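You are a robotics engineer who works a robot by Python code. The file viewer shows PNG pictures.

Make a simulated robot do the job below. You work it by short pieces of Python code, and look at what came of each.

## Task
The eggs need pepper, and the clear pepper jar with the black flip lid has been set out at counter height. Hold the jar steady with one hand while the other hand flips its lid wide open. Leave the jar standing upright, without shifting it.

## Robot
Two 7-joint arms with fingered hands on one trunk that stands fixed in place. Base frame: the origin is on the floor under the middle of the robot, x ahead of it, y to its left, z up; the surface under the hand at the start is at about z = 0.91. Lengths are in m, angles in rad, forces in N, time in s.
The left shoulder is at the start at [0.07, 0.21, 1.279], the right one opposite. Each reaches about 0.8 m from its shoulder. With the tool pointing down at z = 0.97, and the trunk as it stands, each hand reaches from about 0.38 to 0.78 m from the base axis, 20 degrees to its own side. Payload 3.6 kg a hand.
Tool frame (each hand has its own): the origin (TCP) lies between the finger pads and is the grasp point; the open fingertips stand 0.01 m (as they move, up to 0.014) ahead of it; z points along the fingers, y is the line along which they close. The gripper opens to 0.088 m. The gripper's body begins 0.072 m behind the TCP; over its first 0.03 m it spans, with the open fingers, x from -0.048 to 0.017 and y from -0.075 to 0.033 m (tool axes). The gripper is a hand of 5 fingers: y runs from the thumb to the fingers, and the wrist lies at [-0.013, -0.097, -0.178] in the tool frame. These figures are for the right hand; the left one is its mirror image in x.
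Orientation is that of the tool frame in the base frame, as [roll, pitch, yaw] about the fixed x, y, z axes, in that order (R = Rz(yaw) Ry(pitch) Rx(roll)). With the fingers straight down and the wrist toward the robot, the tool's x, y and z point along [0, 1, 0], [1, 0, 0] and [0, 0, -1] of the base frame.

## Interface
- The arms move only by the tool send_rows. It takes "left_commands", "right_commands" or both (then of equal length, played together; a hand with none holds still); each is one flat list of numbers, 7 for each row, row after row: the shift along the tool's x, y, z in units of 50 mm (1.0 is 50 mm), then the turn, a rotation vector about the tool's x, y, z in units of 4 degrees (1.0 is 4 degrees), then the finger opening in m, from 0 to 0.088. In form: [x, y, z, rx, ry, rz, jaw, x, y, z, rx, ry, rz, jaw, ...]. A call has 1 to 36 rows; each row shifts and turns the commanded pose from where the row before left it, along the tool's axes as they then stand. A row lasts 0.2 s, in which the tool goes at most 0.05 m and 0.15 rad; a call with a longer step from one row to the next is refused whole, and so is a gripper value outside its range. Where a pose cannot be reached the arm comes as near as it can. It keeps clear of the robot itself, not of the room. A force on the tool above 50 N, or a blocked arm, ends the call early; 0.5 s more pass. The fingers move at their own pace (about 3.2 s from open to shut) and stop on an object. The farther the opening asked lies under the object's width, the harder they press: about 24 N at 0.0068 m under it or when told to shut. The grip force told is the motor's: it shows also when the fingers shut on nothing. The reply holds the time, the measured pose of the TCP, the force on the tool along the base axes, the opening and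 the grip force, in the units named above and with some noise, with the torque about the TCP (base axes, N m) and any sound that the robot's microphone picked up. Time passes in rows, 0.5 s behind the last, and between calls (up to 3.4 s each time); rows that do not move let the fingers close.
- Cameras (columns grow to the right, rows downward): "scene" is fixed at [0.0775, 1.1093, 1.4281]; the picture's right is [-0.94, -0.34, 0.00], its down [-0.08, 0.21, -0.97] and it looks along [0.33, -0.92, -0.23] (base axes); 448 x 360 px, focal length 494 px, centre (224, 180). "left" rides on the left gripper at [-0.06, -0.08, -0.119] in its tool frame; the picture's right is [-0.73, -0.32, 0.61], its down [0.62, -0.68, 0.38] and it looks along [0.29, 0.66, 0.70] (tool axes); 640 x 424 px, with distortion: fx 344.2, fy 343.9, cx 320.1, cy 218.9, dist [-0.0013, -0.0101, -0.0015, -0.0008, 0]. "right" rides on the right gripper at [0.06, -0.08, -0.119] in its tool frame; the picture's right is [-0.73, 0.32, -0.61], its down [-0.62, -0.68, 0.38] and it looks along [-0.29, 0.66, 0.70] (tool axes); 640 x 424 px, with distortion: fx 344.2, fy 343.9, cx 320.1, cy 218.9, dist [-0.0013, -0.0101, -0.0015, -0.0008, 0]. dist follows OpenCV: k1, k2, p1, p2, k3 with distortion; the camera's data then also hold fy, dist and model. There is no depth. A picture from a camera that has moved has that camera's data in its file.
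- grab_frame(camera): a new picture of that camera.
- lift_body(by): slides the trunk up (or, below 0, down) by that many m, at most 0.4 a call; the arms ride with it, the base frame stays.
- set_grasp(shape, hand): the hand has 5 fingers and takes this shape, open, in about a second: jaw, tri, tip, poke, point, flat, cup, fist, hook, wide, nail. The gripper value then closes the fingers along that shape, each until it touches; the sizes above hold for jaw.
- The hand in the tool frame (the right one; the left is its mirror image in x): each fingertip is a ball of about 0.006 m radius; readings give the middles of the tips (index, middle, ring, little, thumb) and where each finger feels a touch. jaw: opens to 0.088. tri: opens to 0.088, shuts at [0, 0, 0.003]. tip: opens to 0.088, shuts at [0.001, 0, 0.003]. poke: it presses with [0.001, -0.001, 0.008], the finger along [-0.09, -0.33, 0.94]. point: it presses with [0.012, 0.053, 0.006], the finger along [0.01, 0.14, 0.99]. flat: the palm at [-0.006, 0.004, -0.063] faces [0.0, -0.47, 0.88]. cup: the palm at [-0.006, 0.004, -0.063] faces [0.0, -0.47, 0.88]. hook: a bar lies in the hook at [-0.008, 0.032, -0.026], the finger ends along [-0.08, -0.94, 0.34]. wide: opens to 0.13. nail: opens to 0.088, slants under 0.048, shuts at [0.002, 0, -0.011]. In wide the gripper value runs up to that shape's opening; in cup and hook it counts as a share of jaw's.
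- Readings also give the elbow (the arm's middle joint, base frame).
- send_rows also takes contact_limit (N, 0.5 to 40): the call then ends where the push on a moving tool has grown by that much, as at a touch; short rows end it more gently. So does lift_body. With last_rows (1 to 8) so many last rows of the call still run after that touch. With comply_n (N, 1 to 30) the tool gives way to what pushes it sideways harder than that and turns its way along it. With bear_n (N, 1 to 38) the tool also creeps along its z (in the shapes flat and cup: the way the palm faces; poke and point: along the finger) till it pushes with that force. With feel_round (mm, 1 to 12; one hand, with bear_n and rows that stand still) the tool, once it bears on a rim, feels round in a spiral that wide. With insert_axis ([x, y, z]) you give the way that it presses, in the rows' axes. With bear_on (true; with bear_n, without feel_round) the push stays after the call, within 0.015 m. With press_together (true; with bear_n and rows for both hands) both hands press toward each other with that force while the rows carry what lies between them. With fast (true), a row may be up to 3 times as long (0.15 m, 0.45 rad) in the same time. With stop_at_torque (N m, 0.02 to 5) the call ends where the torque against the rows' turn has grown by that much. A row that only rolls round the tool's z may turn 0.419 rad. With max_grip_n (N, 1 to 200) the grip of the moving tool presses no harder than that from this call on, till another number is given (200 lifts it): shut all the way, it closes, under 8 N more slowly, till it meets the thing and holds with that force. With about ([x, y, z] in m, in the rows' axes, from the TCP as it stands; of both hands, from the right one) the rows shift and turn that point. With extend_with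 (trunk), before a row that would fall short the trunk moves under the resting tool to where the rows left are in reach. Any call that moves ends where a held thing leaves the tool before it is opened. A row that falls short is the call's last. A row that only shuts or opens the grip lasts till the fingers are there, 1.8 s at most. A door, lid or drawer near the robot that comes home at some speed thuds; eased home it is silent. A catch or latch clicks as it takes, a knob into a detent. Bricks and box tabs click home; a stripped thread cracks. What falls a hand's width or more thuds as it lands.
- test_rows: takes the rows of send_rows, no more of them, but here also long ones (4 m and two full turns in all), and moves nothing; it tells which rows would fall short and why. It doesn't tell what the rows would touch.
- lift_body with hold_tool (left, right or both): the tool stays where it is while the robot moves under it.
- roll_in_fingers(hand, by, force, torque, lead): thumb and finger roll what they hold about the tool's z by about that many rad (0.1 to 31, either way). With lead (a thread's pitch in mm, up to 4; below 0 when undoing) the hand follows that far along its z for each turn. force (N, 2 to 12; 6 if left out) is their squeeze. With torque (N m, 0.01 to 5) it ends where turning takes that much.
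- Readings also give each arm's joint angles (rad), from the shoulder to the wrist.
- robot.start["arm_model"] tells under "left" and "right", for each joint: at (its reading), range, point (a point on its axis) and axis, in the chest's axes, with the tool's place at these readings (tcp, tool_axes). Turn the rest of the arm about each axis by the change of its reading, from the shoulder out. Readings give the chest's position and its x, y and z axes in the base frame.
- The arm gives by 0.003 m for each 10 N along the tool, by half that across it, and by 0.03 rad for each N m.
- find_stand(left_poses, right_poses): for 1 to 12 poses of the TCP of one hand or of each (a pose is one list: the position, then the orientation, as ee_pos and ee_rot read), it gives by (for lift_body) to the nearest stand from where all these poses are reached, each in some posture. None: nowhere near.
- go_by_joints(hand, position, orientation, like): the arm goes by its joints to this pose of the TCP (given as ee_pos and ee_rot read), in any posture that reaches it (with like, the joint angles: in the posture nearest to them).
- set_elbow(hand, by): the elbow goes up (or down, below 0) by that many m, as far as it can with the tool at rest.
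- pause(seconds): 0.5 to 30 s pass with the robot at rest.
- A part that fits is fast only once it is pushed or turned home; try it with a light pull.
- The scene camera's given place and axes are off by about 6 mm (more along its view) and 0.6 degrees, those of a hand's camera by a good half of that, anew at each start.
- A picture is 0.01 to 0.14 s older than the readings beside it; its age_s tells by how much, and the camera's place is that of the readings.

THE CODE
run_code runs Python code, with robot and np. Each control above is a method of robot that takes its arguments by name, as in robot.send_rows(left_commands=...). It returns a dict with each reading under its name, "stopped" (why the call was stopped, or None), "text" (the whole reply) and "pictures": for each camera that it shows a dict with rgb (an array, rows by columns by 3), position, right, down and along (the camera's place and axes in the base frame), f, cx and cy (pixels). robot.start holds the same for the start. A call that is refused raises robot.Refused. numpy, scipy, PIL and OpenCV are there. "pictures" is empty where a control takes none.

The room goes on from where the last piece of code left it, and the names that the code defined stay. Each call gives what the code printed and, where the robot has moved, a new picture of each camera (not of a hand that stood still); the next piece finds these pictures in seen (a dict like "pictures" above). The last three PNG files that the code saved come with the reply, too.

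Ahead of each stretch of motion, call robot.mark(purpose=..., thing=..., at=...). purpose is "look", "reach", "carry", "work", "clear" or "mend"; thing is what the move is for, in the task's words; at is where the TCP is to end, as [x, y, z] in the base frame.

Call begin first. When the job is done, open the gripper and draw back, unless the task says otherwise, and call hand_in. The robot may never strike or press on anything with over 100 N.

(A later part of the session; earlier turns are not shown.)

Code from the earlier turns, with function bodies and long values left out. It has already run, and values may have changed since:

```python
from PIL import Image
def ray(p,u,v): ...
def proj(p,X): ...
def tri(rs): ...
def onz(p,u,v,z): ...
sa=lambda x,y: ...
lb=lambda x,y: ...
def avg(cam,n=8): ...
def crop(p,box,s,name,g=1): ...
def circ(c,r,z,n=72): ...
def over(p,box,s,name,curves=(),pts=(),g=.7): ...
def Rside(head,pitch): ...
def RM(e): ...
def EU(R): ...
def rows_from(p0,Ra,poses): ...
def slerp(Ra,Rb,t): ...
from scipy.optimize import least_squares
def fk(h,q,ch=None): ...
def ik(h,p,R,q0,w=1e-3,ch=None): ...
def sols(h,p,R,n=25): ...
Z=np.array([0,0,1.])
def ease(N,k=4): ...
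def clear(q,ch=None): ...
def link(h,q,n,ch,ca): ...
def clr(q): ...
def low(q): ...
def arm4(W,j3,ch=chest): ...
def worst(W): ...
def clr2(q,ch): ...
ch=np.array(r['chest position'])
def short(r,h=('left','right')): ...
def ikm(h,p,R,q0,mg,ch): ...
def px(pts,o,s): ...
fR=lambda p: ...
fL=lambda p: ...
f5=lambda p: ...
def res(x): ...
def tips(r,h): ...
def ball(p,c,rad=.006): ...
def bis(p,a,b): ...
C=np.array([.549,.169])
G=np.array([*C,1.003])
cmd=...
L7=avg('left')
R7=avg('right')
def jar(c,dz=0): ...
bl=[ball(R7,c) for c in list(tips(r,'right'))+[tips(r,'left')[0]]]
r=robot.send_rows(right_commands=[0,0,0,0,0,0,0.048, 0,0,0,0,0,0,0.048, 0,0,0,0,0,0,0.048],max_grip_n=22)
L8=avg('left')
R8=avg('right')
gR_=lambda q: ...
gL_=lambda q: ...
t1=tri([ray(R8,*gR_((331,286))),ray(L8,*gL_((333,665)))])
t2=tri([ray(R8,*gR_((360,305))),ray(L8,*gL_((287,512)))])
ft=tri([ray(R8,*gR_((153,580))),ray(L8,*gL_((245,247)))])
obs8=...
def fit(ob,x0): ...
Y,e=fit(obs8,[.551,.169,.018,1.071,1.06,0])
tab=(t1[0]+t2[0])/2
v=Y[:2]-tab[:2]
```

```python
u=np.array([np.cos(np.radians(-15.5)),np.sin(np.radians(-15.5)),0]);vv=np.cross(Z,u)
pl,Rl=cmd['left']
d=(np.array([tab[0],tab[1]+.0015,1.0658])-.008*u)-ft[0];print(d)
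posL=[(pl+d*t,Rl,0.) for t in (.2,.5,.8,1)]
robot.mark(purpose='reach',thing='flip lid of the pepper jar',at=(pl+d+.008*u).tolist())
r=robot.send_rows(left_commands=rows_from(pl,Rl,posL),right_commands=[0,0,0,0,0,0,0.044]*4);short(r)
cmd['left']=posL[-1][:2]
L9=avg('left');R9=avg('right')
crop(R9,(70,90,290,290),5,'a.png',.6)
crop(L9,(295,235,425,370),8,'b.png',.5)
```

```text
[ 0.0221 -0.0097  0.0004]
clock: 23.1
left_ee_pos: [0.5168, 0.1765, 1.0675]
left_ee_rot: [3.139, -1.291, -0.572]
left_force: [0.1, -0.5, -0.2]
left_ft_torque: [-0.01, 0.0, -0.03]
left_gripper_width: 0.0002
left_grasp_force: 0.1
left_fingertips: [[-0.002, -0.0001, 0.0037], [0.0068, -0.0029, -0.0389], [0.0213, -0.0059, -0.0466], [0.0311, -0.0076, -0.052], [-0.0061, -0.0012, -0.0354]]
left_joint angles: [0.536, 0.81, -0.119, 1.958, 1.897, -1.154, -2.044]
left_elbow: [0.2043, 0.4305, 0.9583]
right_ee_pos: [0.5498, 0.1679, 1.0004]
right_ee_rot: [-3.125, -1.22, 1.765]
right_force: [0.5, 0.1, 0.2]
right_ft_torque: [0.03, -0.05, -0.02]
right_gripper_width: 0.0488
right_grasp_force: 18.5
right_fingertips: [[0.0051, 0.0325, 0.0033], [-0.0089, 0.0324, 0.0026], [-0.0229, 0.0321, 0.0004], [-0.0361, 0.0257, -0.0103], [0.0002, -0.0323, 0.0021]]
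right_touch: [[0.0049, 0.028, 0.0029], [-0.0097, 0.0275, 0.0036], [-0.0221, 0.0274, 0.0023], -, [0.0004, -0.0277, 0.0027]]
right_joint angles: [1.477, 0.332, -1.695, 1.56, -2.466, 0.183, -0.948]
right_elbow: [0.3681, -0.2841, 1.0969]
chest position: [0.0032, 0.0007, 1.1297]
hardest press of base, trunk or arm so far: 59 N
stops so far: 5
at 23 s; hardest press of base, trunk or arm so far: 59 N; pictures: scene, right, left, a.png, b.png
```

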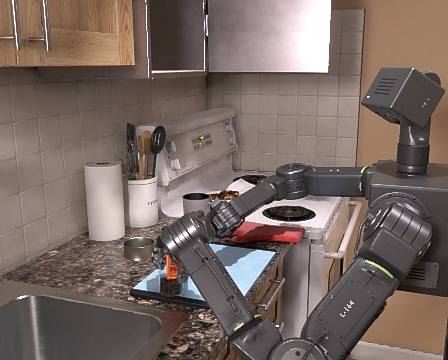

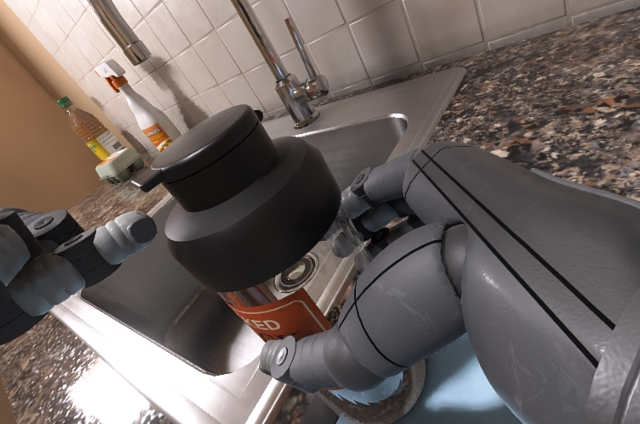

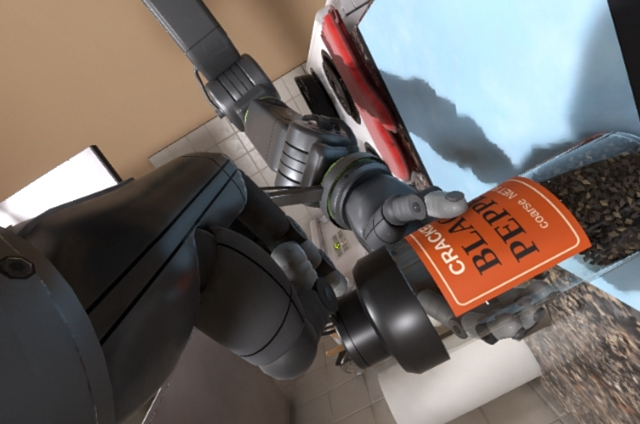

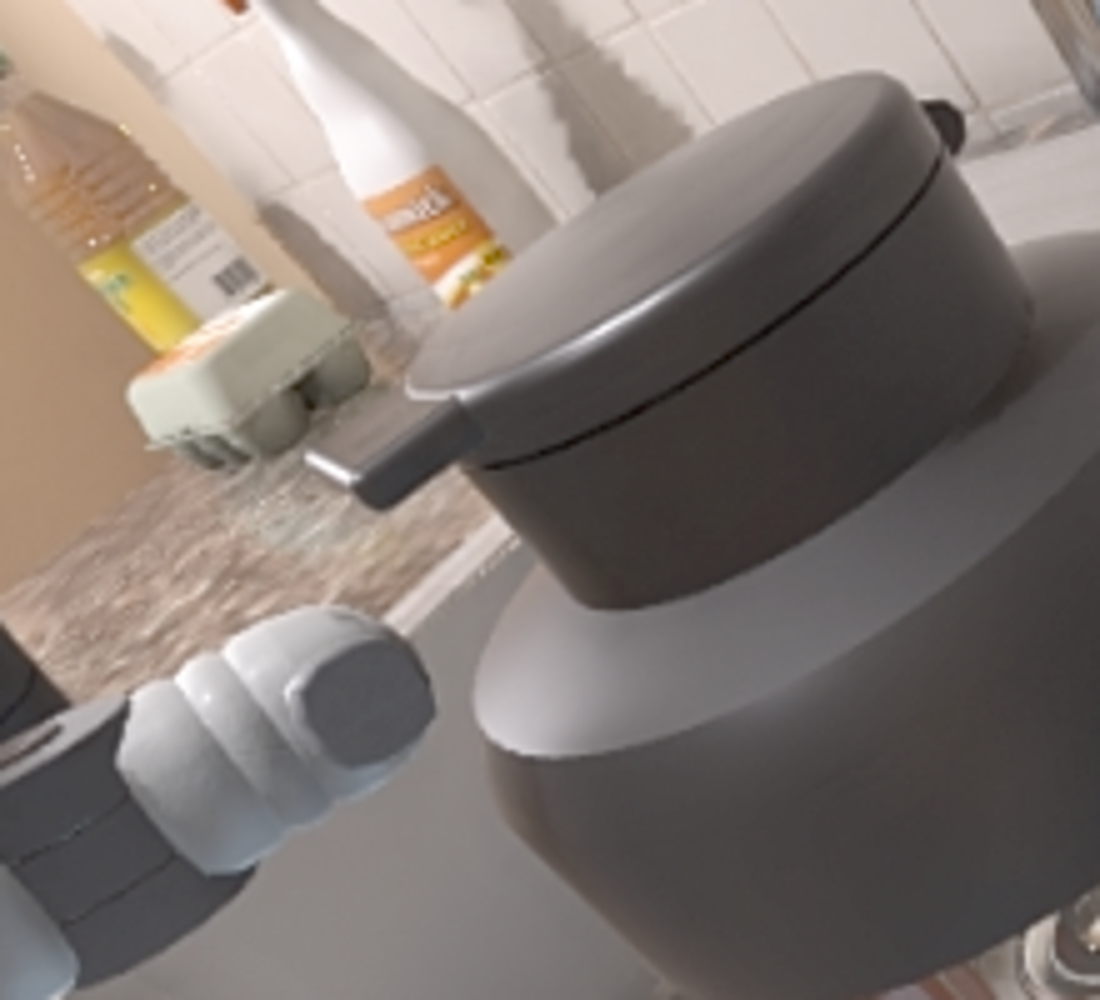

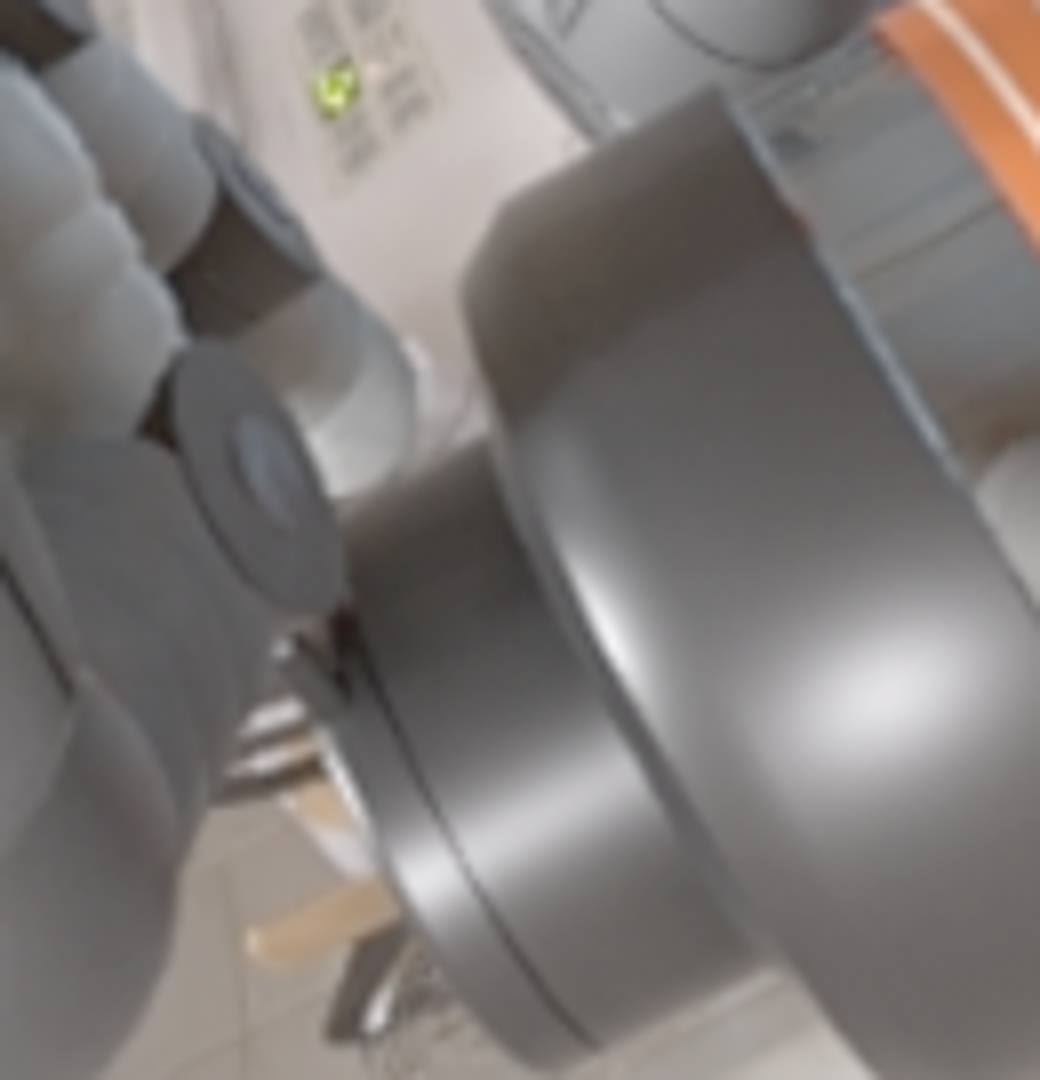

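```python
a9=lambda q:px([q],(70,90),5)[0];b9=lambda q:px([q],(295,235),8)[0]
t1=tri([ray(R9,*a9((308,456))),ray(L9,*b9((283,650)))]);ft=tri([ray(R9,*a9((342,698))),ray(L9,*b9((325,407)))])
zt=tri([ray(R9,*a9((308,456))),(t1[0],Z)])[0][2]
A=onz(R9,*a9((308,456)),zt);B=onz(R9,*a9((355,484)),zt)
print(t1,ft,A,B,tips(r,'left')[0])
tab=t1[0]-.0065*vv;dd=tab-ft[0];print('tab-tip along,left,up',dd@u,dd@vv,dd[2])
b1,s1=bis(R9,a9((530,540)),a9((1000,245)));b2,s2=bis(L9,b9((440,462)),b9((700,1000)));c=tri([b1,b2])[0]
print(c,np.linalg.norm(c-b1[0])*s1,np.linalg.norm(c-b2[0])*s2,'centre-tip',(c-ft[0])@u,(c-ft[0])@vv)
tg=ft[0]+(((c-ft[0])@u)-.0255)*u+(dd@vv)*vv
over(R9,(70,90,290,290),5,'a.png',[ball(R9,ft[0]),ball(R9,tg)],g=.6)
over(L9,(295,235,425,370),8,'b.png',[ball(L9,ft[0]),ball(L9,tg)],g=.5)
print(tg-ft[0],cmd['left'][0],r['left_ee_pos'])
```

```text
(array([0.5315, 0.1779, 1.0757]), [np.float64(0.0022691191505144885), np.float64(0.002269119150514554)]) (array([0.5211, 0.1749, 1.0655]), [np.float64(0.001027193505934406), np.float64(0.00102719350593437)]) [0.5313 0.1779 1.078 ] [0.527  0.1617 1.078 ] [0.5194 0.1749 1.0646]
tab-tip along,left,up 0.009214672161776438 -0.0008624201906093532 0.010260674345969223
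[0.5531 0.1649 0.    ] 0.018542619645356386 0.017817718079679266 centre-tip 0.033446673250827806 -0.0010625943611380854
[ 0.0074 -0.003   0.    ] [0.5188 0.1761 1.0694] [0.5168, 0.1765, 1.0675]
at 23 s; hardest press of base, trunk or arm so far: 59 N; pictures: a.png, b.png
```

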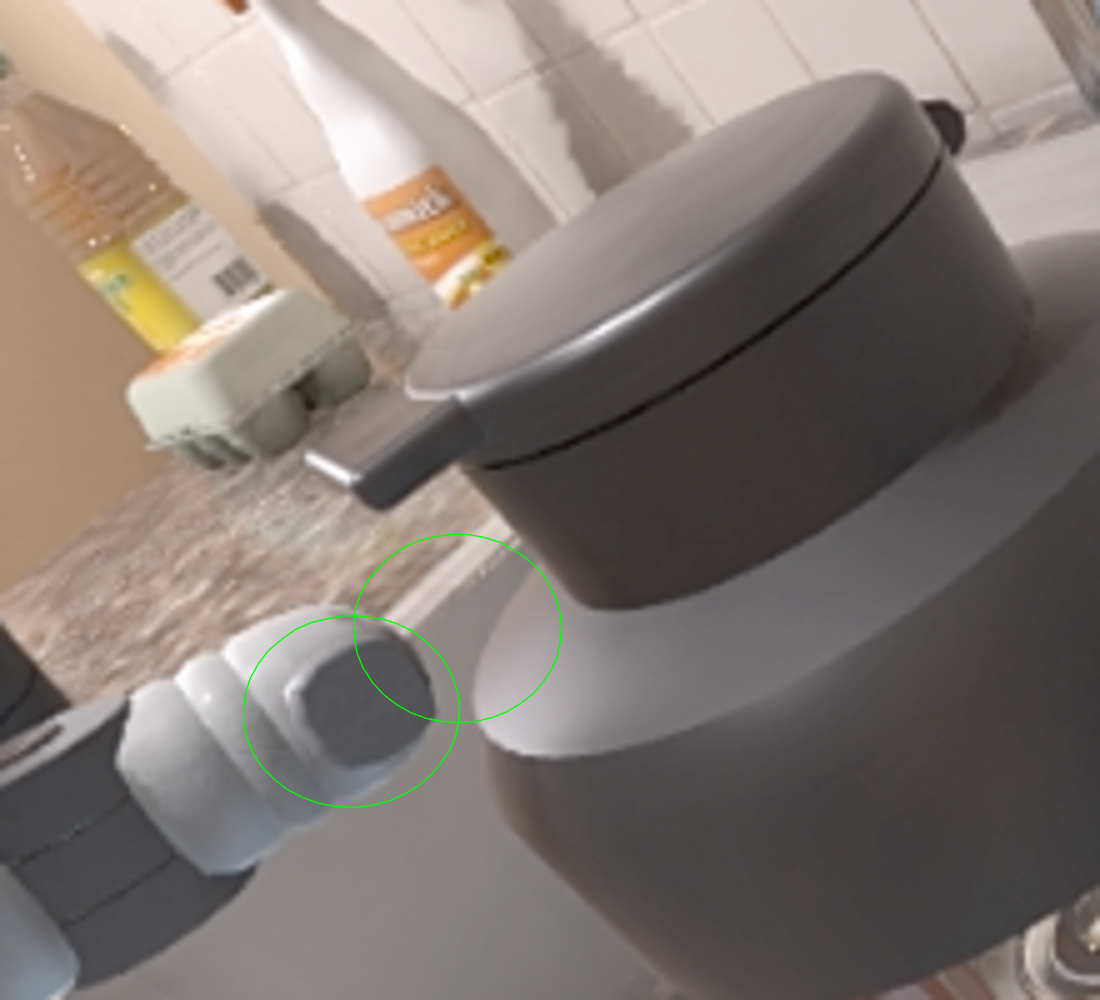

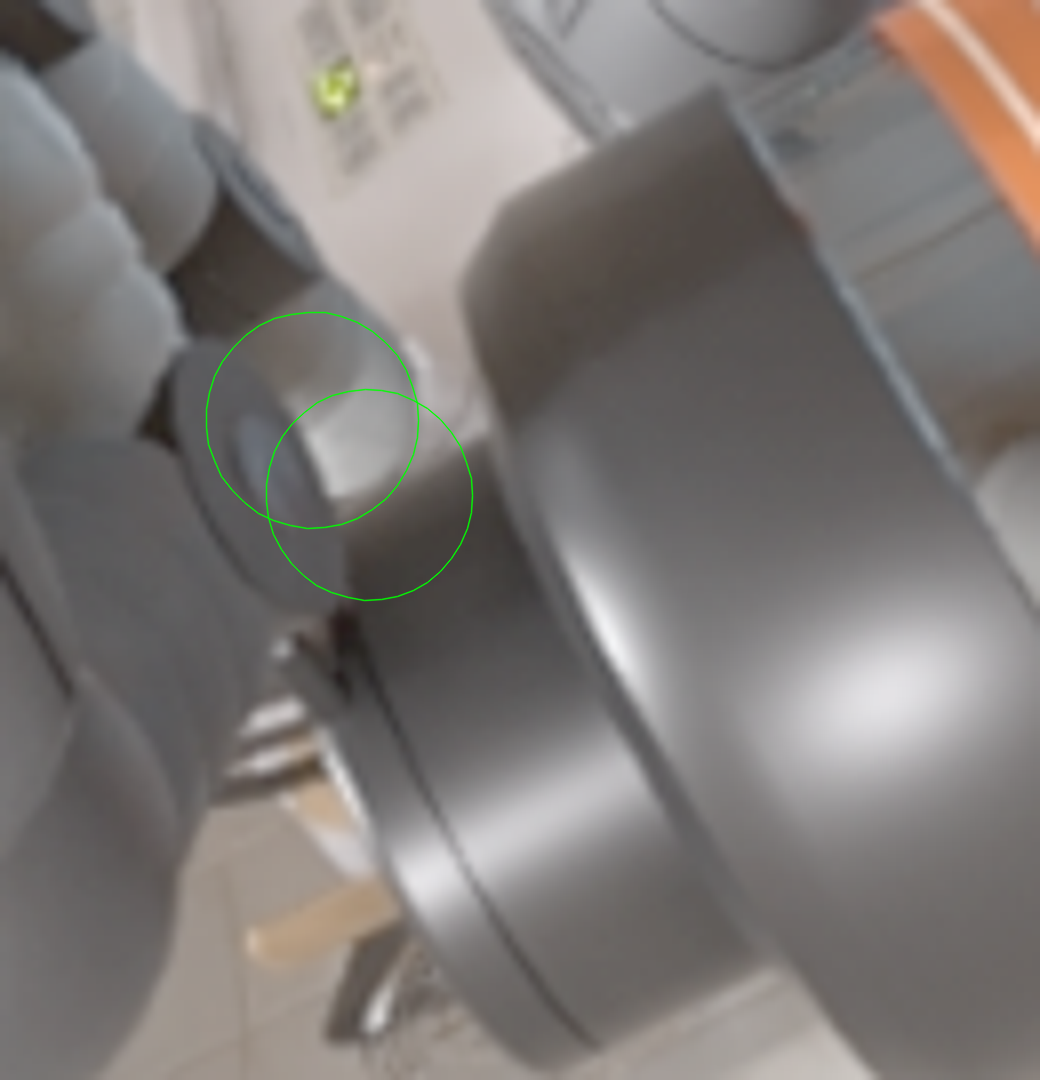

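```python
def moveL(ds,**kw):
    global r
    p,R=cmd['left'];pos=[(p+d,R,0.) for d in ds]
    r=robot.send_rows(left_commands=rows_from(p,R,pos),**kw);short(r)
    cmd['left']=(np.array(r['left_ee_pos']),RM(r['left_ee_rot'])) if r['stopped'] else pos[-1][:2]
d=.010*u-.001*vv+.0005*Z
robot.mark(purpose='reach',thing='flip lid of the pepper jar',at=(cmd['left'][0]+d).tolist())
moveL([d*t for t in (.3,.6,.8,1)],contact_limit=2.5)
R10=avg('right',4);L10=avg('left',4)
crop(R10,(70,90,290,290),5,'a.png',.6)
crop(L10,(295,235,425,370),8,'b.png',.5)
```

```text
clock: 24.3
left_ee_pos: [0.5281, 0.1725, 1.0684]
left_ee_rot: [3.139, -1.291, -0.572]
left_force: [0.0, -0.2, -0.2]
left_ft_torque: [-0.02, 0.0, 0.01]
left_gripper_width: 0.0002
left_grasp_force: 0.1
left_fingertips: [[-0.002, -0.0001, 0.0037], [0.0068, -0.0029, -0.0389], [0.0213, -0.0059, -0.0466], [0.0311, -0.0076, -0.052], [-0.0061, -0.0012, -0.0354]]
left_joint angles: [0.572, 0.791, -0.148, 1.925, 1.883, -1.159, -2.047]
left_elbow: [0.2117, 0.4246, 0.9618]
right_ee_pos: [0.5498, 0.1678, 1.0005]
right_ee_rot: [-3.125, -1.22, 1.765]
right_force: [-0.1, -0.5, 0.1]
right_ft_torque: [-0.04, -0.02, 0.01]
right_gripper_width: 0.0484
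right_grasp_force: 15.0
right_fingertips: [[0.0051, 0.0325, 0.0033], [-0.0089, 0.0324, 0.0026], [-0.0229, 0.0321, 0.0004], [-0.0361, 0.0257, -0.0103], [0.0, -0.0316, 0.0029]]
right_touch: [[0.0052, 0.0293, 0.0025], [-0.0091, 0.0277, 0.0024], [-0.0226, 0.0279, 0.0015], -, [0.0006, -0.028, 0.0031]]
right_joint angles: [1.477, 0.332, -1.695, 1.56, -2.466, 0.183, -0.948]
right_elbow: [0.3685, -0.2808, 1.1]
chest position: [0.0032, 0.0006, 1.1297]
hardest press of base, trunk or arm so far: 59 N
stops so far: 5
at 24 s; hardest press of base, trunk or arm so far: 59 N; pictures: scene, left, a.png, b.png
```

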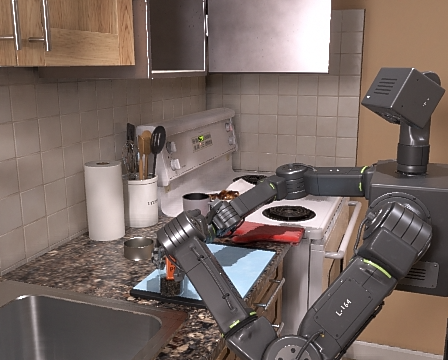

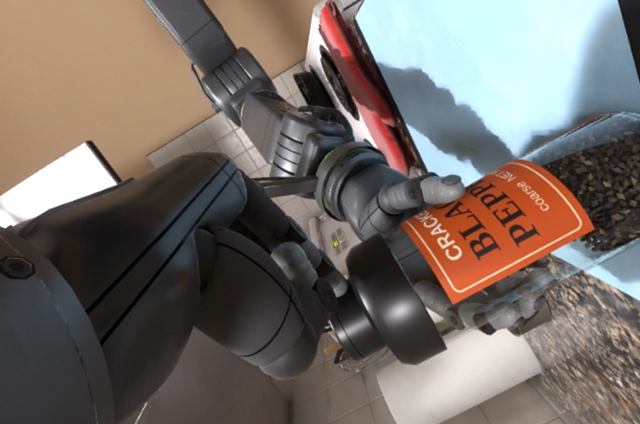

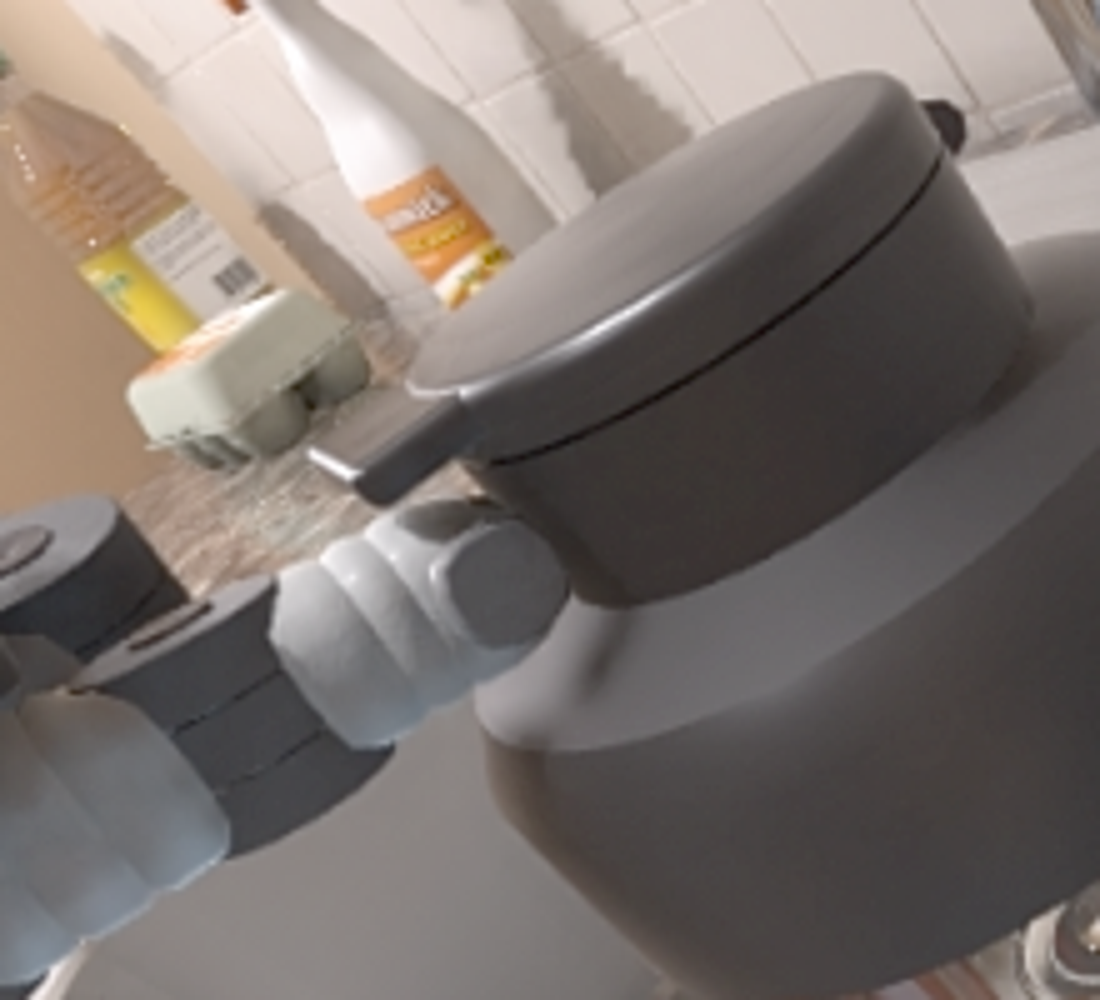

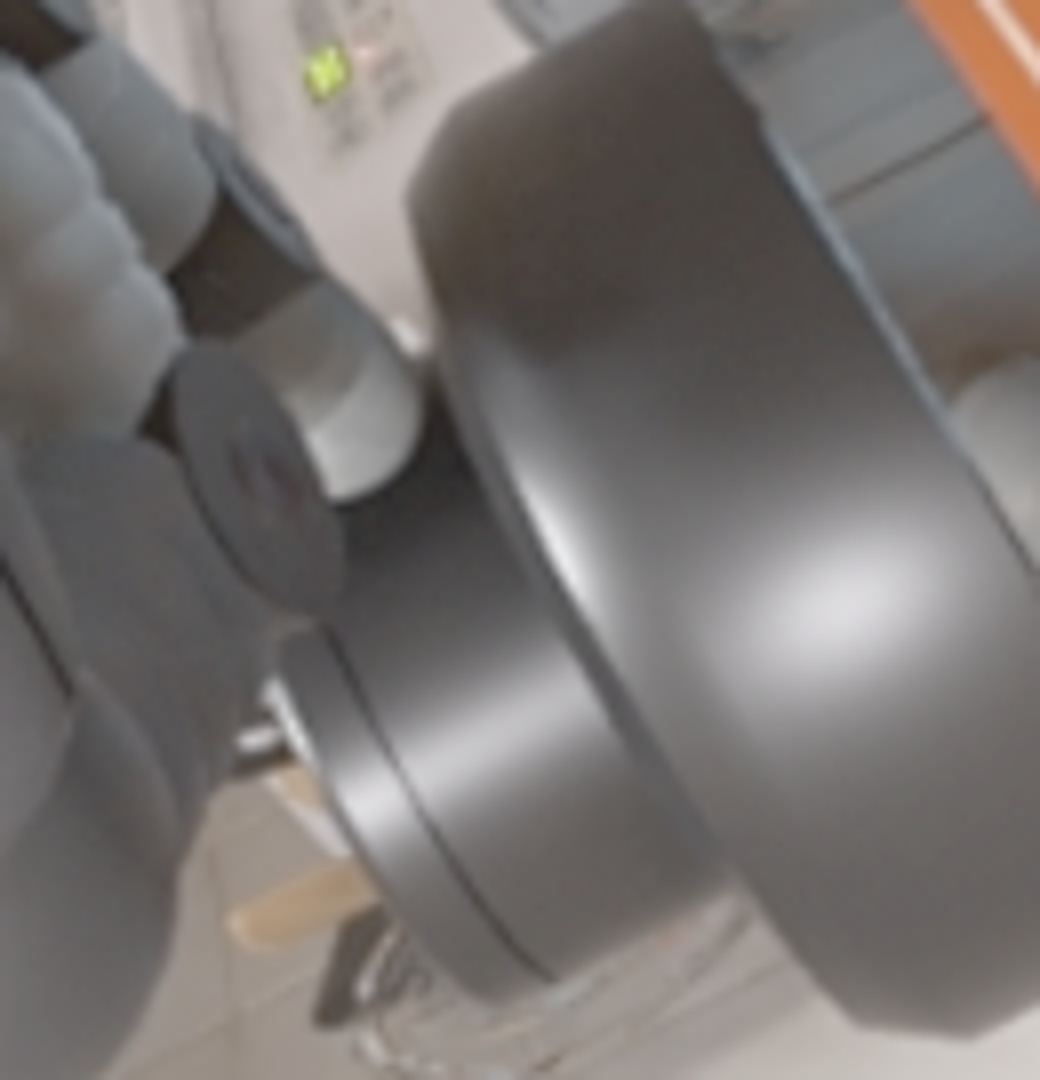

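```python
P0=cmd['left'][0].copy();M0=np.array(r['left_ee_pos'])
ds=[0*Z,.002*Z,.004*Z,.006*Z,.008*Z,.010*Z+.0003*u,.012*Z+.0008*u,.014*Z+.0015*u]
robot.mark(purpose='work',thing='flip lid of the pepper jar',at=(P0+ds[-1]).tolist())
moveL(ds,contact_limit=14,right_commands=[0,0,0,0,0,0,0.040]*len(ds))
R11=avg('right',4);L11=avg('left',4)
crop(R11,(50,50,310,290),4,'a.png',.6)
```

```text
clock: 26.5
left_ee_pos: [0.5294, 0.173, 1.0836]
left_ee_rot: [3.139, -1.291, -0.57]
left_force: [0.1, -0.5, -0.9]
left_ft_torque: [0.01, -0.01, 0.01]
left_gripper_width: 0.0002
left_grasp_force: 0.0
left_fingertips: [[-0.0011, -0.0015, 0.0018], [0.0068, -0.0029, -0.0389], [0.0213, -0.0059, -0.0466], [0.0311, -0.0076, -0.052], [-0.0057, -0.0031, -0.0347]]
left_joint angles: [0.616, 0.791, -0.155, 1.92, 1.883, -1.169, -2.014]
left_elbow: [0.2213, 0.4268, 0.9671]
right_ee_pos: [0.5496, 0.1679, 1.0007]
right_ee_rot: [-3.12, -1.219, 1.758]
right_force: [-1.4, 0.0, 1.0]
right_ft_torque: [0.01, -0.01, -0.03]
right_gripper_width: 0.0457
right_grasp_force: 20.7
right_fingertips: [[0.0051, 0.0325, 0.0033], [-0.0098, 0.0326, 0.0021], [-0.0221, 0.0309, 0.0001], [-0.0361, 0.0257, -0.0103], [0.0008, -0.0315, 0.0028]]
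right_touch: [[0.0044, 0.0293, 0.003], [-0.0103, 0.0295, 0.0028], [-0.0225, 0.0281, 0.0019], -, [0.0009, -0.0286, 0.0033]]
right_joint angles: [1.478, 0.332, -1.695, 1.56, -2.464, 0.183, -0.948]
right_elbow: [0.3685, -0.2808, 1.1]
chest position: [0.003, 0.0007, 1.1297]
hardest press of base, trunk or arm so far: 59 N
stops so far: 5
at 27 s; hardest press of base, trunk or arm so far: 59 N; pictures: scene, left, a.png
```

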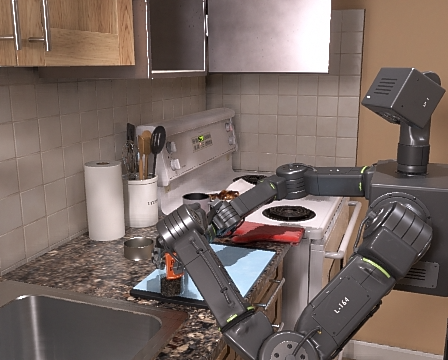

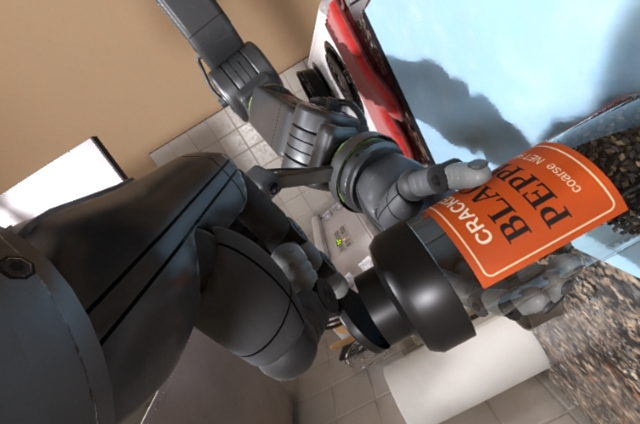

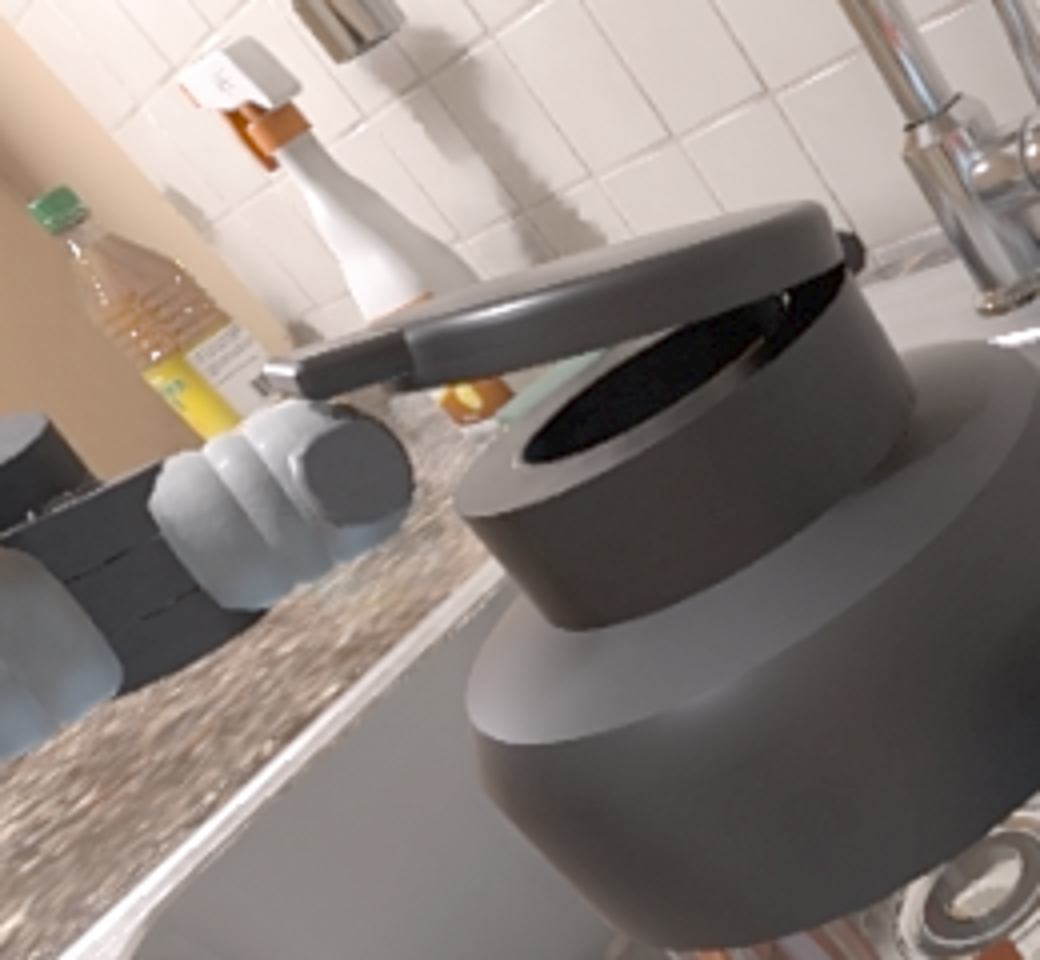

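```python
H=P0+.044*u+.0045*Z
def arc(phi,rho): return H+rho*(-np.cos(np.radians(phi))*u+np.sin(np.radians(phi))*Z)
pts=[arc(a,b) for a,b in [(17,.041),(22,.038),(29,.0355),(37,.034),(45,.033),(53,.032),(61,.032),(69,.032),(76,.032),(82,.032),(86,.032)]]
ds=[p-cmd['left'][0] for p in pts]
t=robot.test_rows(left_commands=rows_from(*cmd['left'],[(p,cmd['left'][1],0) for p in pts+[arc(110,.032),arc(140,.032)]]))['text'];print(t)
q=np.array(r['left_joint angles']);q,e=ikm('left',arc(140,.032),cmd['left'][1],q,.15,ch);print(q,fk('left',q,ch)[2][3:6])
robot.mark(purpose='work',thing='flip lid of the pepper jar',at=pts[-1].tolist())
moveL(ds,contact_limit=4)
R12=avg('right',4);L12=avg('left',4)
crop(R12,(60,0,340,250),4,'a.png',.6)
```

```text
every row is in reach
left fingertips at the last pose, as now bent (base frame): [[0.595, 0.154, 1.092], [0.565, 0.176, 1.112], [0.565, 0.18, 1.127], [0.563, 0.182, 1.138], [0.566, 0.176, 1.099]]
[ 0.8525  0.6426 -0.2943  1.6302  1.8141 -1.2288 -2.0874] [[0.2769 0.3874 0.9851]
 [0.3632 0.3795 1.0301]
 [0.5065 0.3265 1.1562]]
clock: 29.2
left_ee_pos: [0.5677, 0.1612, 1.1049]
left_ee_rot: [3.139, -1.291, -0.572]
left_force: [-0.3, -1.2, 0.1]
left_ft_torque: [0.02, 0.02, 0.02]
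left_gripper_width: 0.0002
left_grasp_force: 0.0
left_fingertips: [[-0.0016, -0.0006, 0.0013], [0.0068, -0.0029, -0.0389], [0.0213, -0.0059, -0.0466], [0.0311, -0.0076, -0.052], [-0.0057, -0.0031, -0.0347]]
left_joint angles: [0.805, 0.724, -0.269, 1.763, 1.854, -1.197, -2.016]
left_elbow: [0.259, 0.4078, 0.9885]
right_ee_pos: [0.5494, 0.1677, 1.0003]
right_ee_rot: [3.141, -1.218, 1.779]
right_force: [-0.2, 0.0, 1.7]
right_ft_torque: [0.02, -0.03, -0.03]
right_gripper_width: 0.0457
right_grasp_force: 20.0
right_fingertips: [[0.0057, 0.032, 0.0041], [-0.0095, 0.0313, 0.0025], [-0.0234, 0.0324, -0.0002], [-0.0361, 0.0257, -0.0103], [0.0007, -0.0312, 0.002]]
right_touch: [[0.0052, 0.0292, 0.0036], [-0.0098, 0.0282, 0.0032], [-0.023, 0.028, 0.0018], -, [-0.0003, -0.028, 0.0017]]
right_joint angles: [1.468, 0.333, -1.684, 1.562, -2.478, 0.185, -0.951]
right_elbow: [0.3677, -0.2806, 1.0976]
chest position: [0.0033, 0.0005, 1.13]
hardest press of base, trunk or arm so far: 59 N
stops so far: 5
at 29 s; hardest press of base, trunk or arm so far: 59 N; pictures: scene, left, a.png
```

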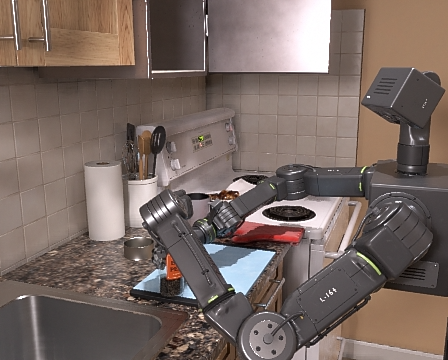

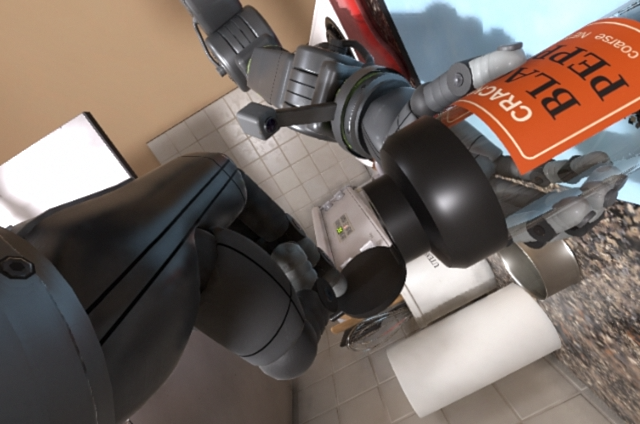

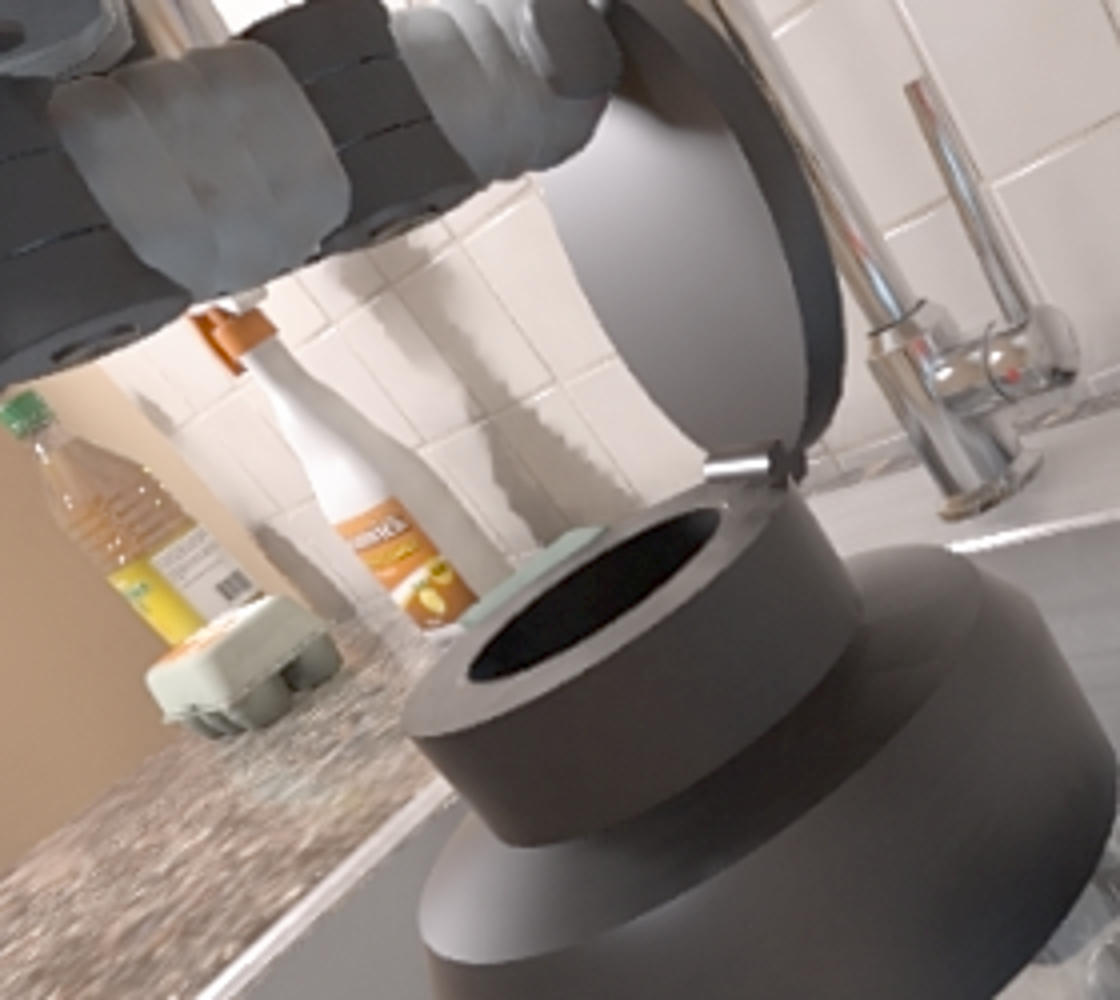

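```python
pts=[arc(a,.031) for a in np.arange(90,131,4)]
robot.mark(purpose='work',thing='flip lid of the pepper jar',at=pts[-1].tolist())
moveL([p-cmd['left'][0] for p in pts],contact_limit=2)
R13=avg('right',4);L13=avg('left',4)
def lidc(Hh,a):
    e=-np.cos(np.radians(a))*u+np.sin(np.radians(a))*Z
    return np.array([Hh+e*(.0195+.018*np.cos(t))+vv*.018*np.sin(t) for t in np.linspace(0,2*np.pi,50)])
Hh=onz(R12,*px([(757,463)],(60,0),4)[0],1.0725);print(Hh)
over(R13,(110,0,390,250),4,'a.png',[lidc(Hh,a) for a in (90,120,150)],g=.6)
crop(L13,(290,130,520,360),4,'b.png',.5)
```

```text
clock: 31.8
left_ee_pos: [0.5902, 0.1556, 1.0961]
left_ee_rot: [3.139, -1.291, -0.572]
left_force: [0.2, 0.1, -0.5]
left_ft_torque: [0.02, 0.04, 0.04]
left_gripper_width: 0.0002
left_grasp_force: 0.0
left_fingertips: [[-0.0016, -0.0006, 0.0013], [0.0068, -0.0029, -0.0389], [0.0213, -0.0059, -0.0466], [0.0311, -0.0076, -0.052], [-0.0057, -0.0031, -0.0347]]
left_joint angles: [0.841, 0.675, -0.302, 1.672, 1.833, -1.206, -2.068]
left_elbow: [0.2712, 0.3975, 0.9892]
right_ee_pos: [0.5494, 0.1677, 1.0002]
right_ee_rot: [3.136, -1.218, 1.784]
right_force: [0.3, 0.3, 1.4]
right_ft_torque: [-0.01, 0.01, -0.02]
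right_gripper_width: 0.0456
right_grasp_force: 20.1
right_fingertips: [[0.0057, 0.032, 0.0041], [-0.0095, 0.0313, 0.0025], [-0.0234, 0.0324, -0.0002], [-0.0361, 0.0257, -0.0103], [0.0007, -0.0312, 0.002]]
right_touch: [[0.0051, 0.0285, 0.0033], [-0.0093, 0.0288, 0.0032], [-0.0231, 0.0284, 0.002], -, [0.0001, -0.0279, 0.0021]]
right_joint angles: [1.466, 0.333, -1.684, 1.562, -2.478, 0.187, -0.951]
right_elbow: [0.3666, -0.2844, 1.097]
chest position: [0.0034, 0.0005, 1.13]
hardest press of base, trunk or arm so far: 59 N
stops so far: 5
[0.5701 0.1618 1.0725]
at 32 s; hardest press of base, trunk or arm so far: 59 N; pictures: scene, left, a.png, b.png
```

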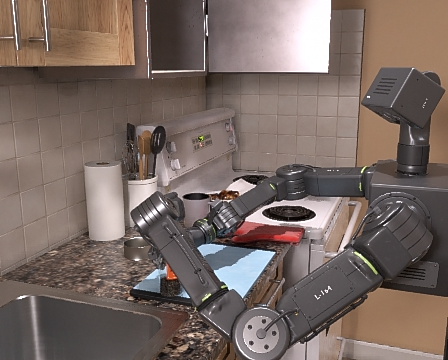

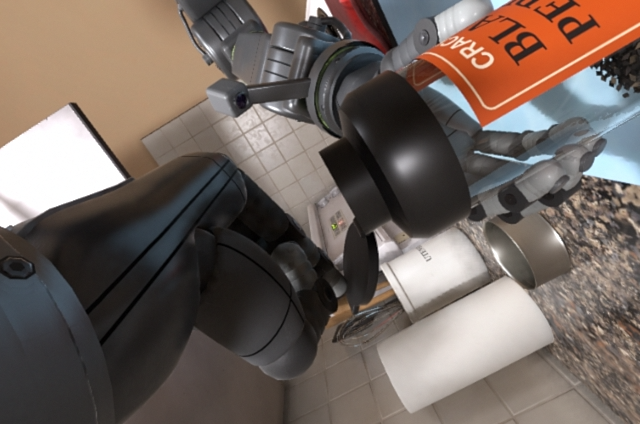

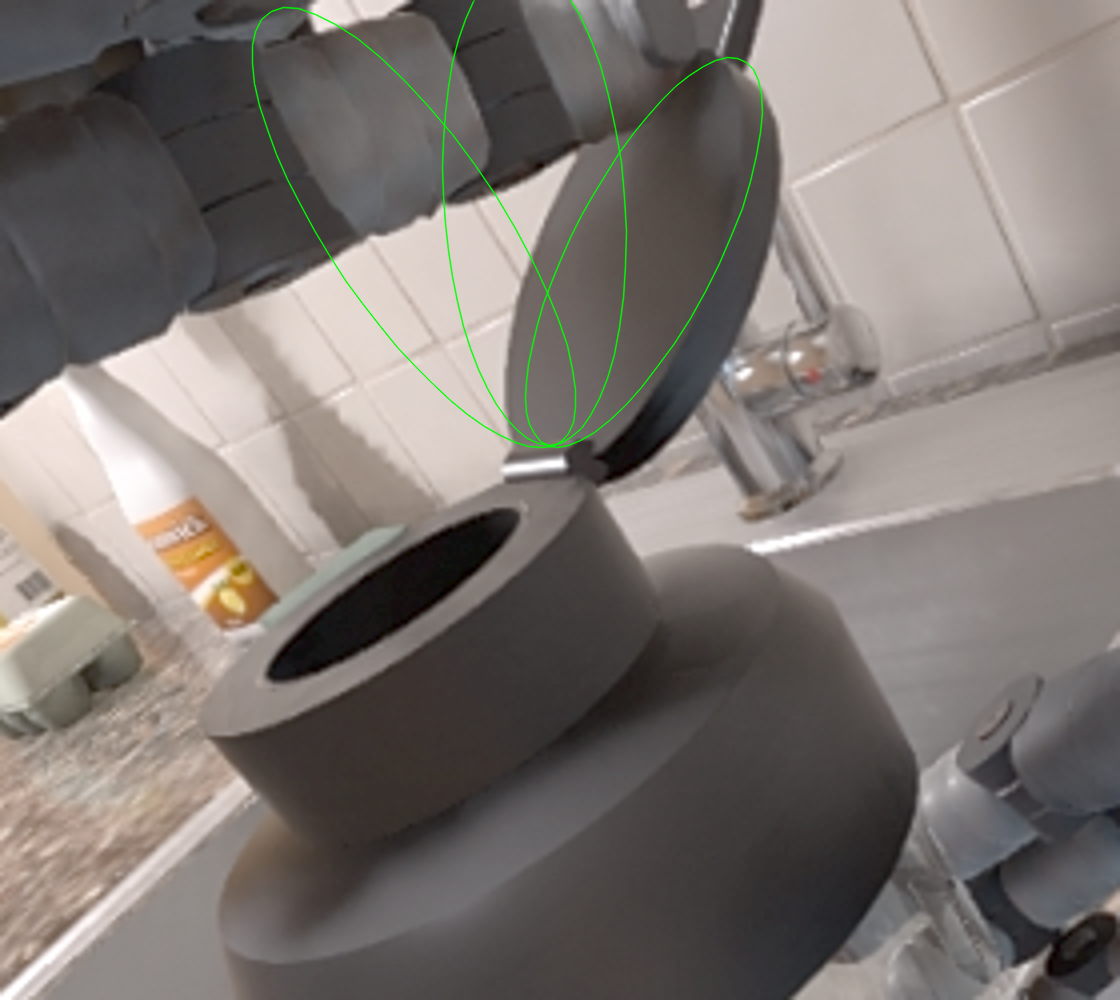

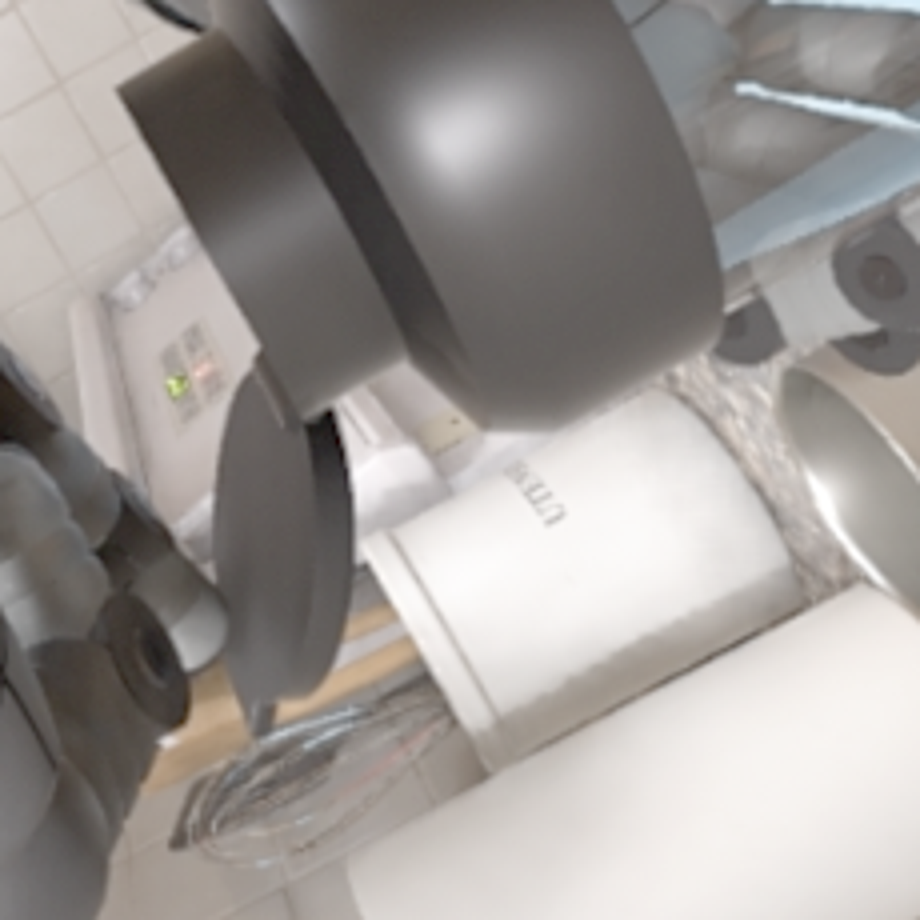

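```python
pts=[arc(a,.031) for a in (134,138,142,145,148)]
pts+= [pts[-1]+.005*Z-.003*u,pts[-1]+.014*Z-.012*u]
robot.mark(purpose='work',thing='flip lid of the pepper jar',at=pts[4].tolist())
moveL([p-cmd['left'][0] for p in pts],contact_limit=2,last_rows=2)
R14=avg('right',4);L14=avg('left',4)
over(R14,(110,0,390,250),4,'a.png',[lidc(Hh,a) for a in (120,150,180)],g=.6)
a=np.concatenate([R7['rgb'][130:424,150:440],R14['rgb'][130:424,150:440]],1)
Image.fromarray(a).resize((1450,735),Image.BICUBIC).save('b.png')
```

```text
clock: 34.3
left_ee_pos: [0.5805, 0.1585, 1.1074]
left_ee_rot: [3.139, -1.291, -0.57]
left_force: [-0.1, 0.5, -0.1]
left_ft_torque: [-0.04, 0.02, 0.04]
left_gripper_width: 0.0002
left_grasp_force: 0.1
left_fingertips: [[-0.0016, -0.0006, 0.0013], [0.0068, -0.0029, -0.0389], [0.0213, -0.0059, -0.0466], [0.0311, -0.0076, -0.052], [-0.0057, -0.0031, -0.0347]]
left_joint angles: [0.857, 0.71, -0.318, 1.702, 1.859, -1.189, -2.04]
left_elbow: [0.2685, 0.4048, 0.9945]
right_ee_pos: [0.5494, 0.1676, 1.0001]
right_ee_rot: [3.141, -1.22, 1.779]
right_force: [-0.1, 0.6, 0.8]
right_ft_torque: [0.0, 0.01, 0.02]
right_gripper_width: 0.0459
right_grasp_force: 20.4
right_fingertips: [[0.0057, 0.032, 0.0041], [-0.0095, 0.0313, 0.0025], [-0.0228, 0.0309, -0.0001], [-0.0361, 0.0257, -0.0103], [0.0013, -0.0315, 0.003]]
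right_touch: [[0.0048, 0.0291, 0.0046], [-0.009, 0.0291, 0.0035], [-0.0233, 0.0275, 0.0024], -, [0.001, -0.0277, 0.0026]]
right_joint angles: [1.466, 0.333, -1.684, 1.562, -2.478, 0.187, -0.951]
right_elbow: [0.3666, -0.2844, 1.097]
a touch in row 5; it went on from row 6
chest position: [0.0034, 0.0005, 1.13]
hardest press of base, trunk or arm so far: 59 N
stops so far: 5
at 34 s; hardest press of base, trunk or arm so far: 59 N; pictures: scene, left, a.png, b.png
```

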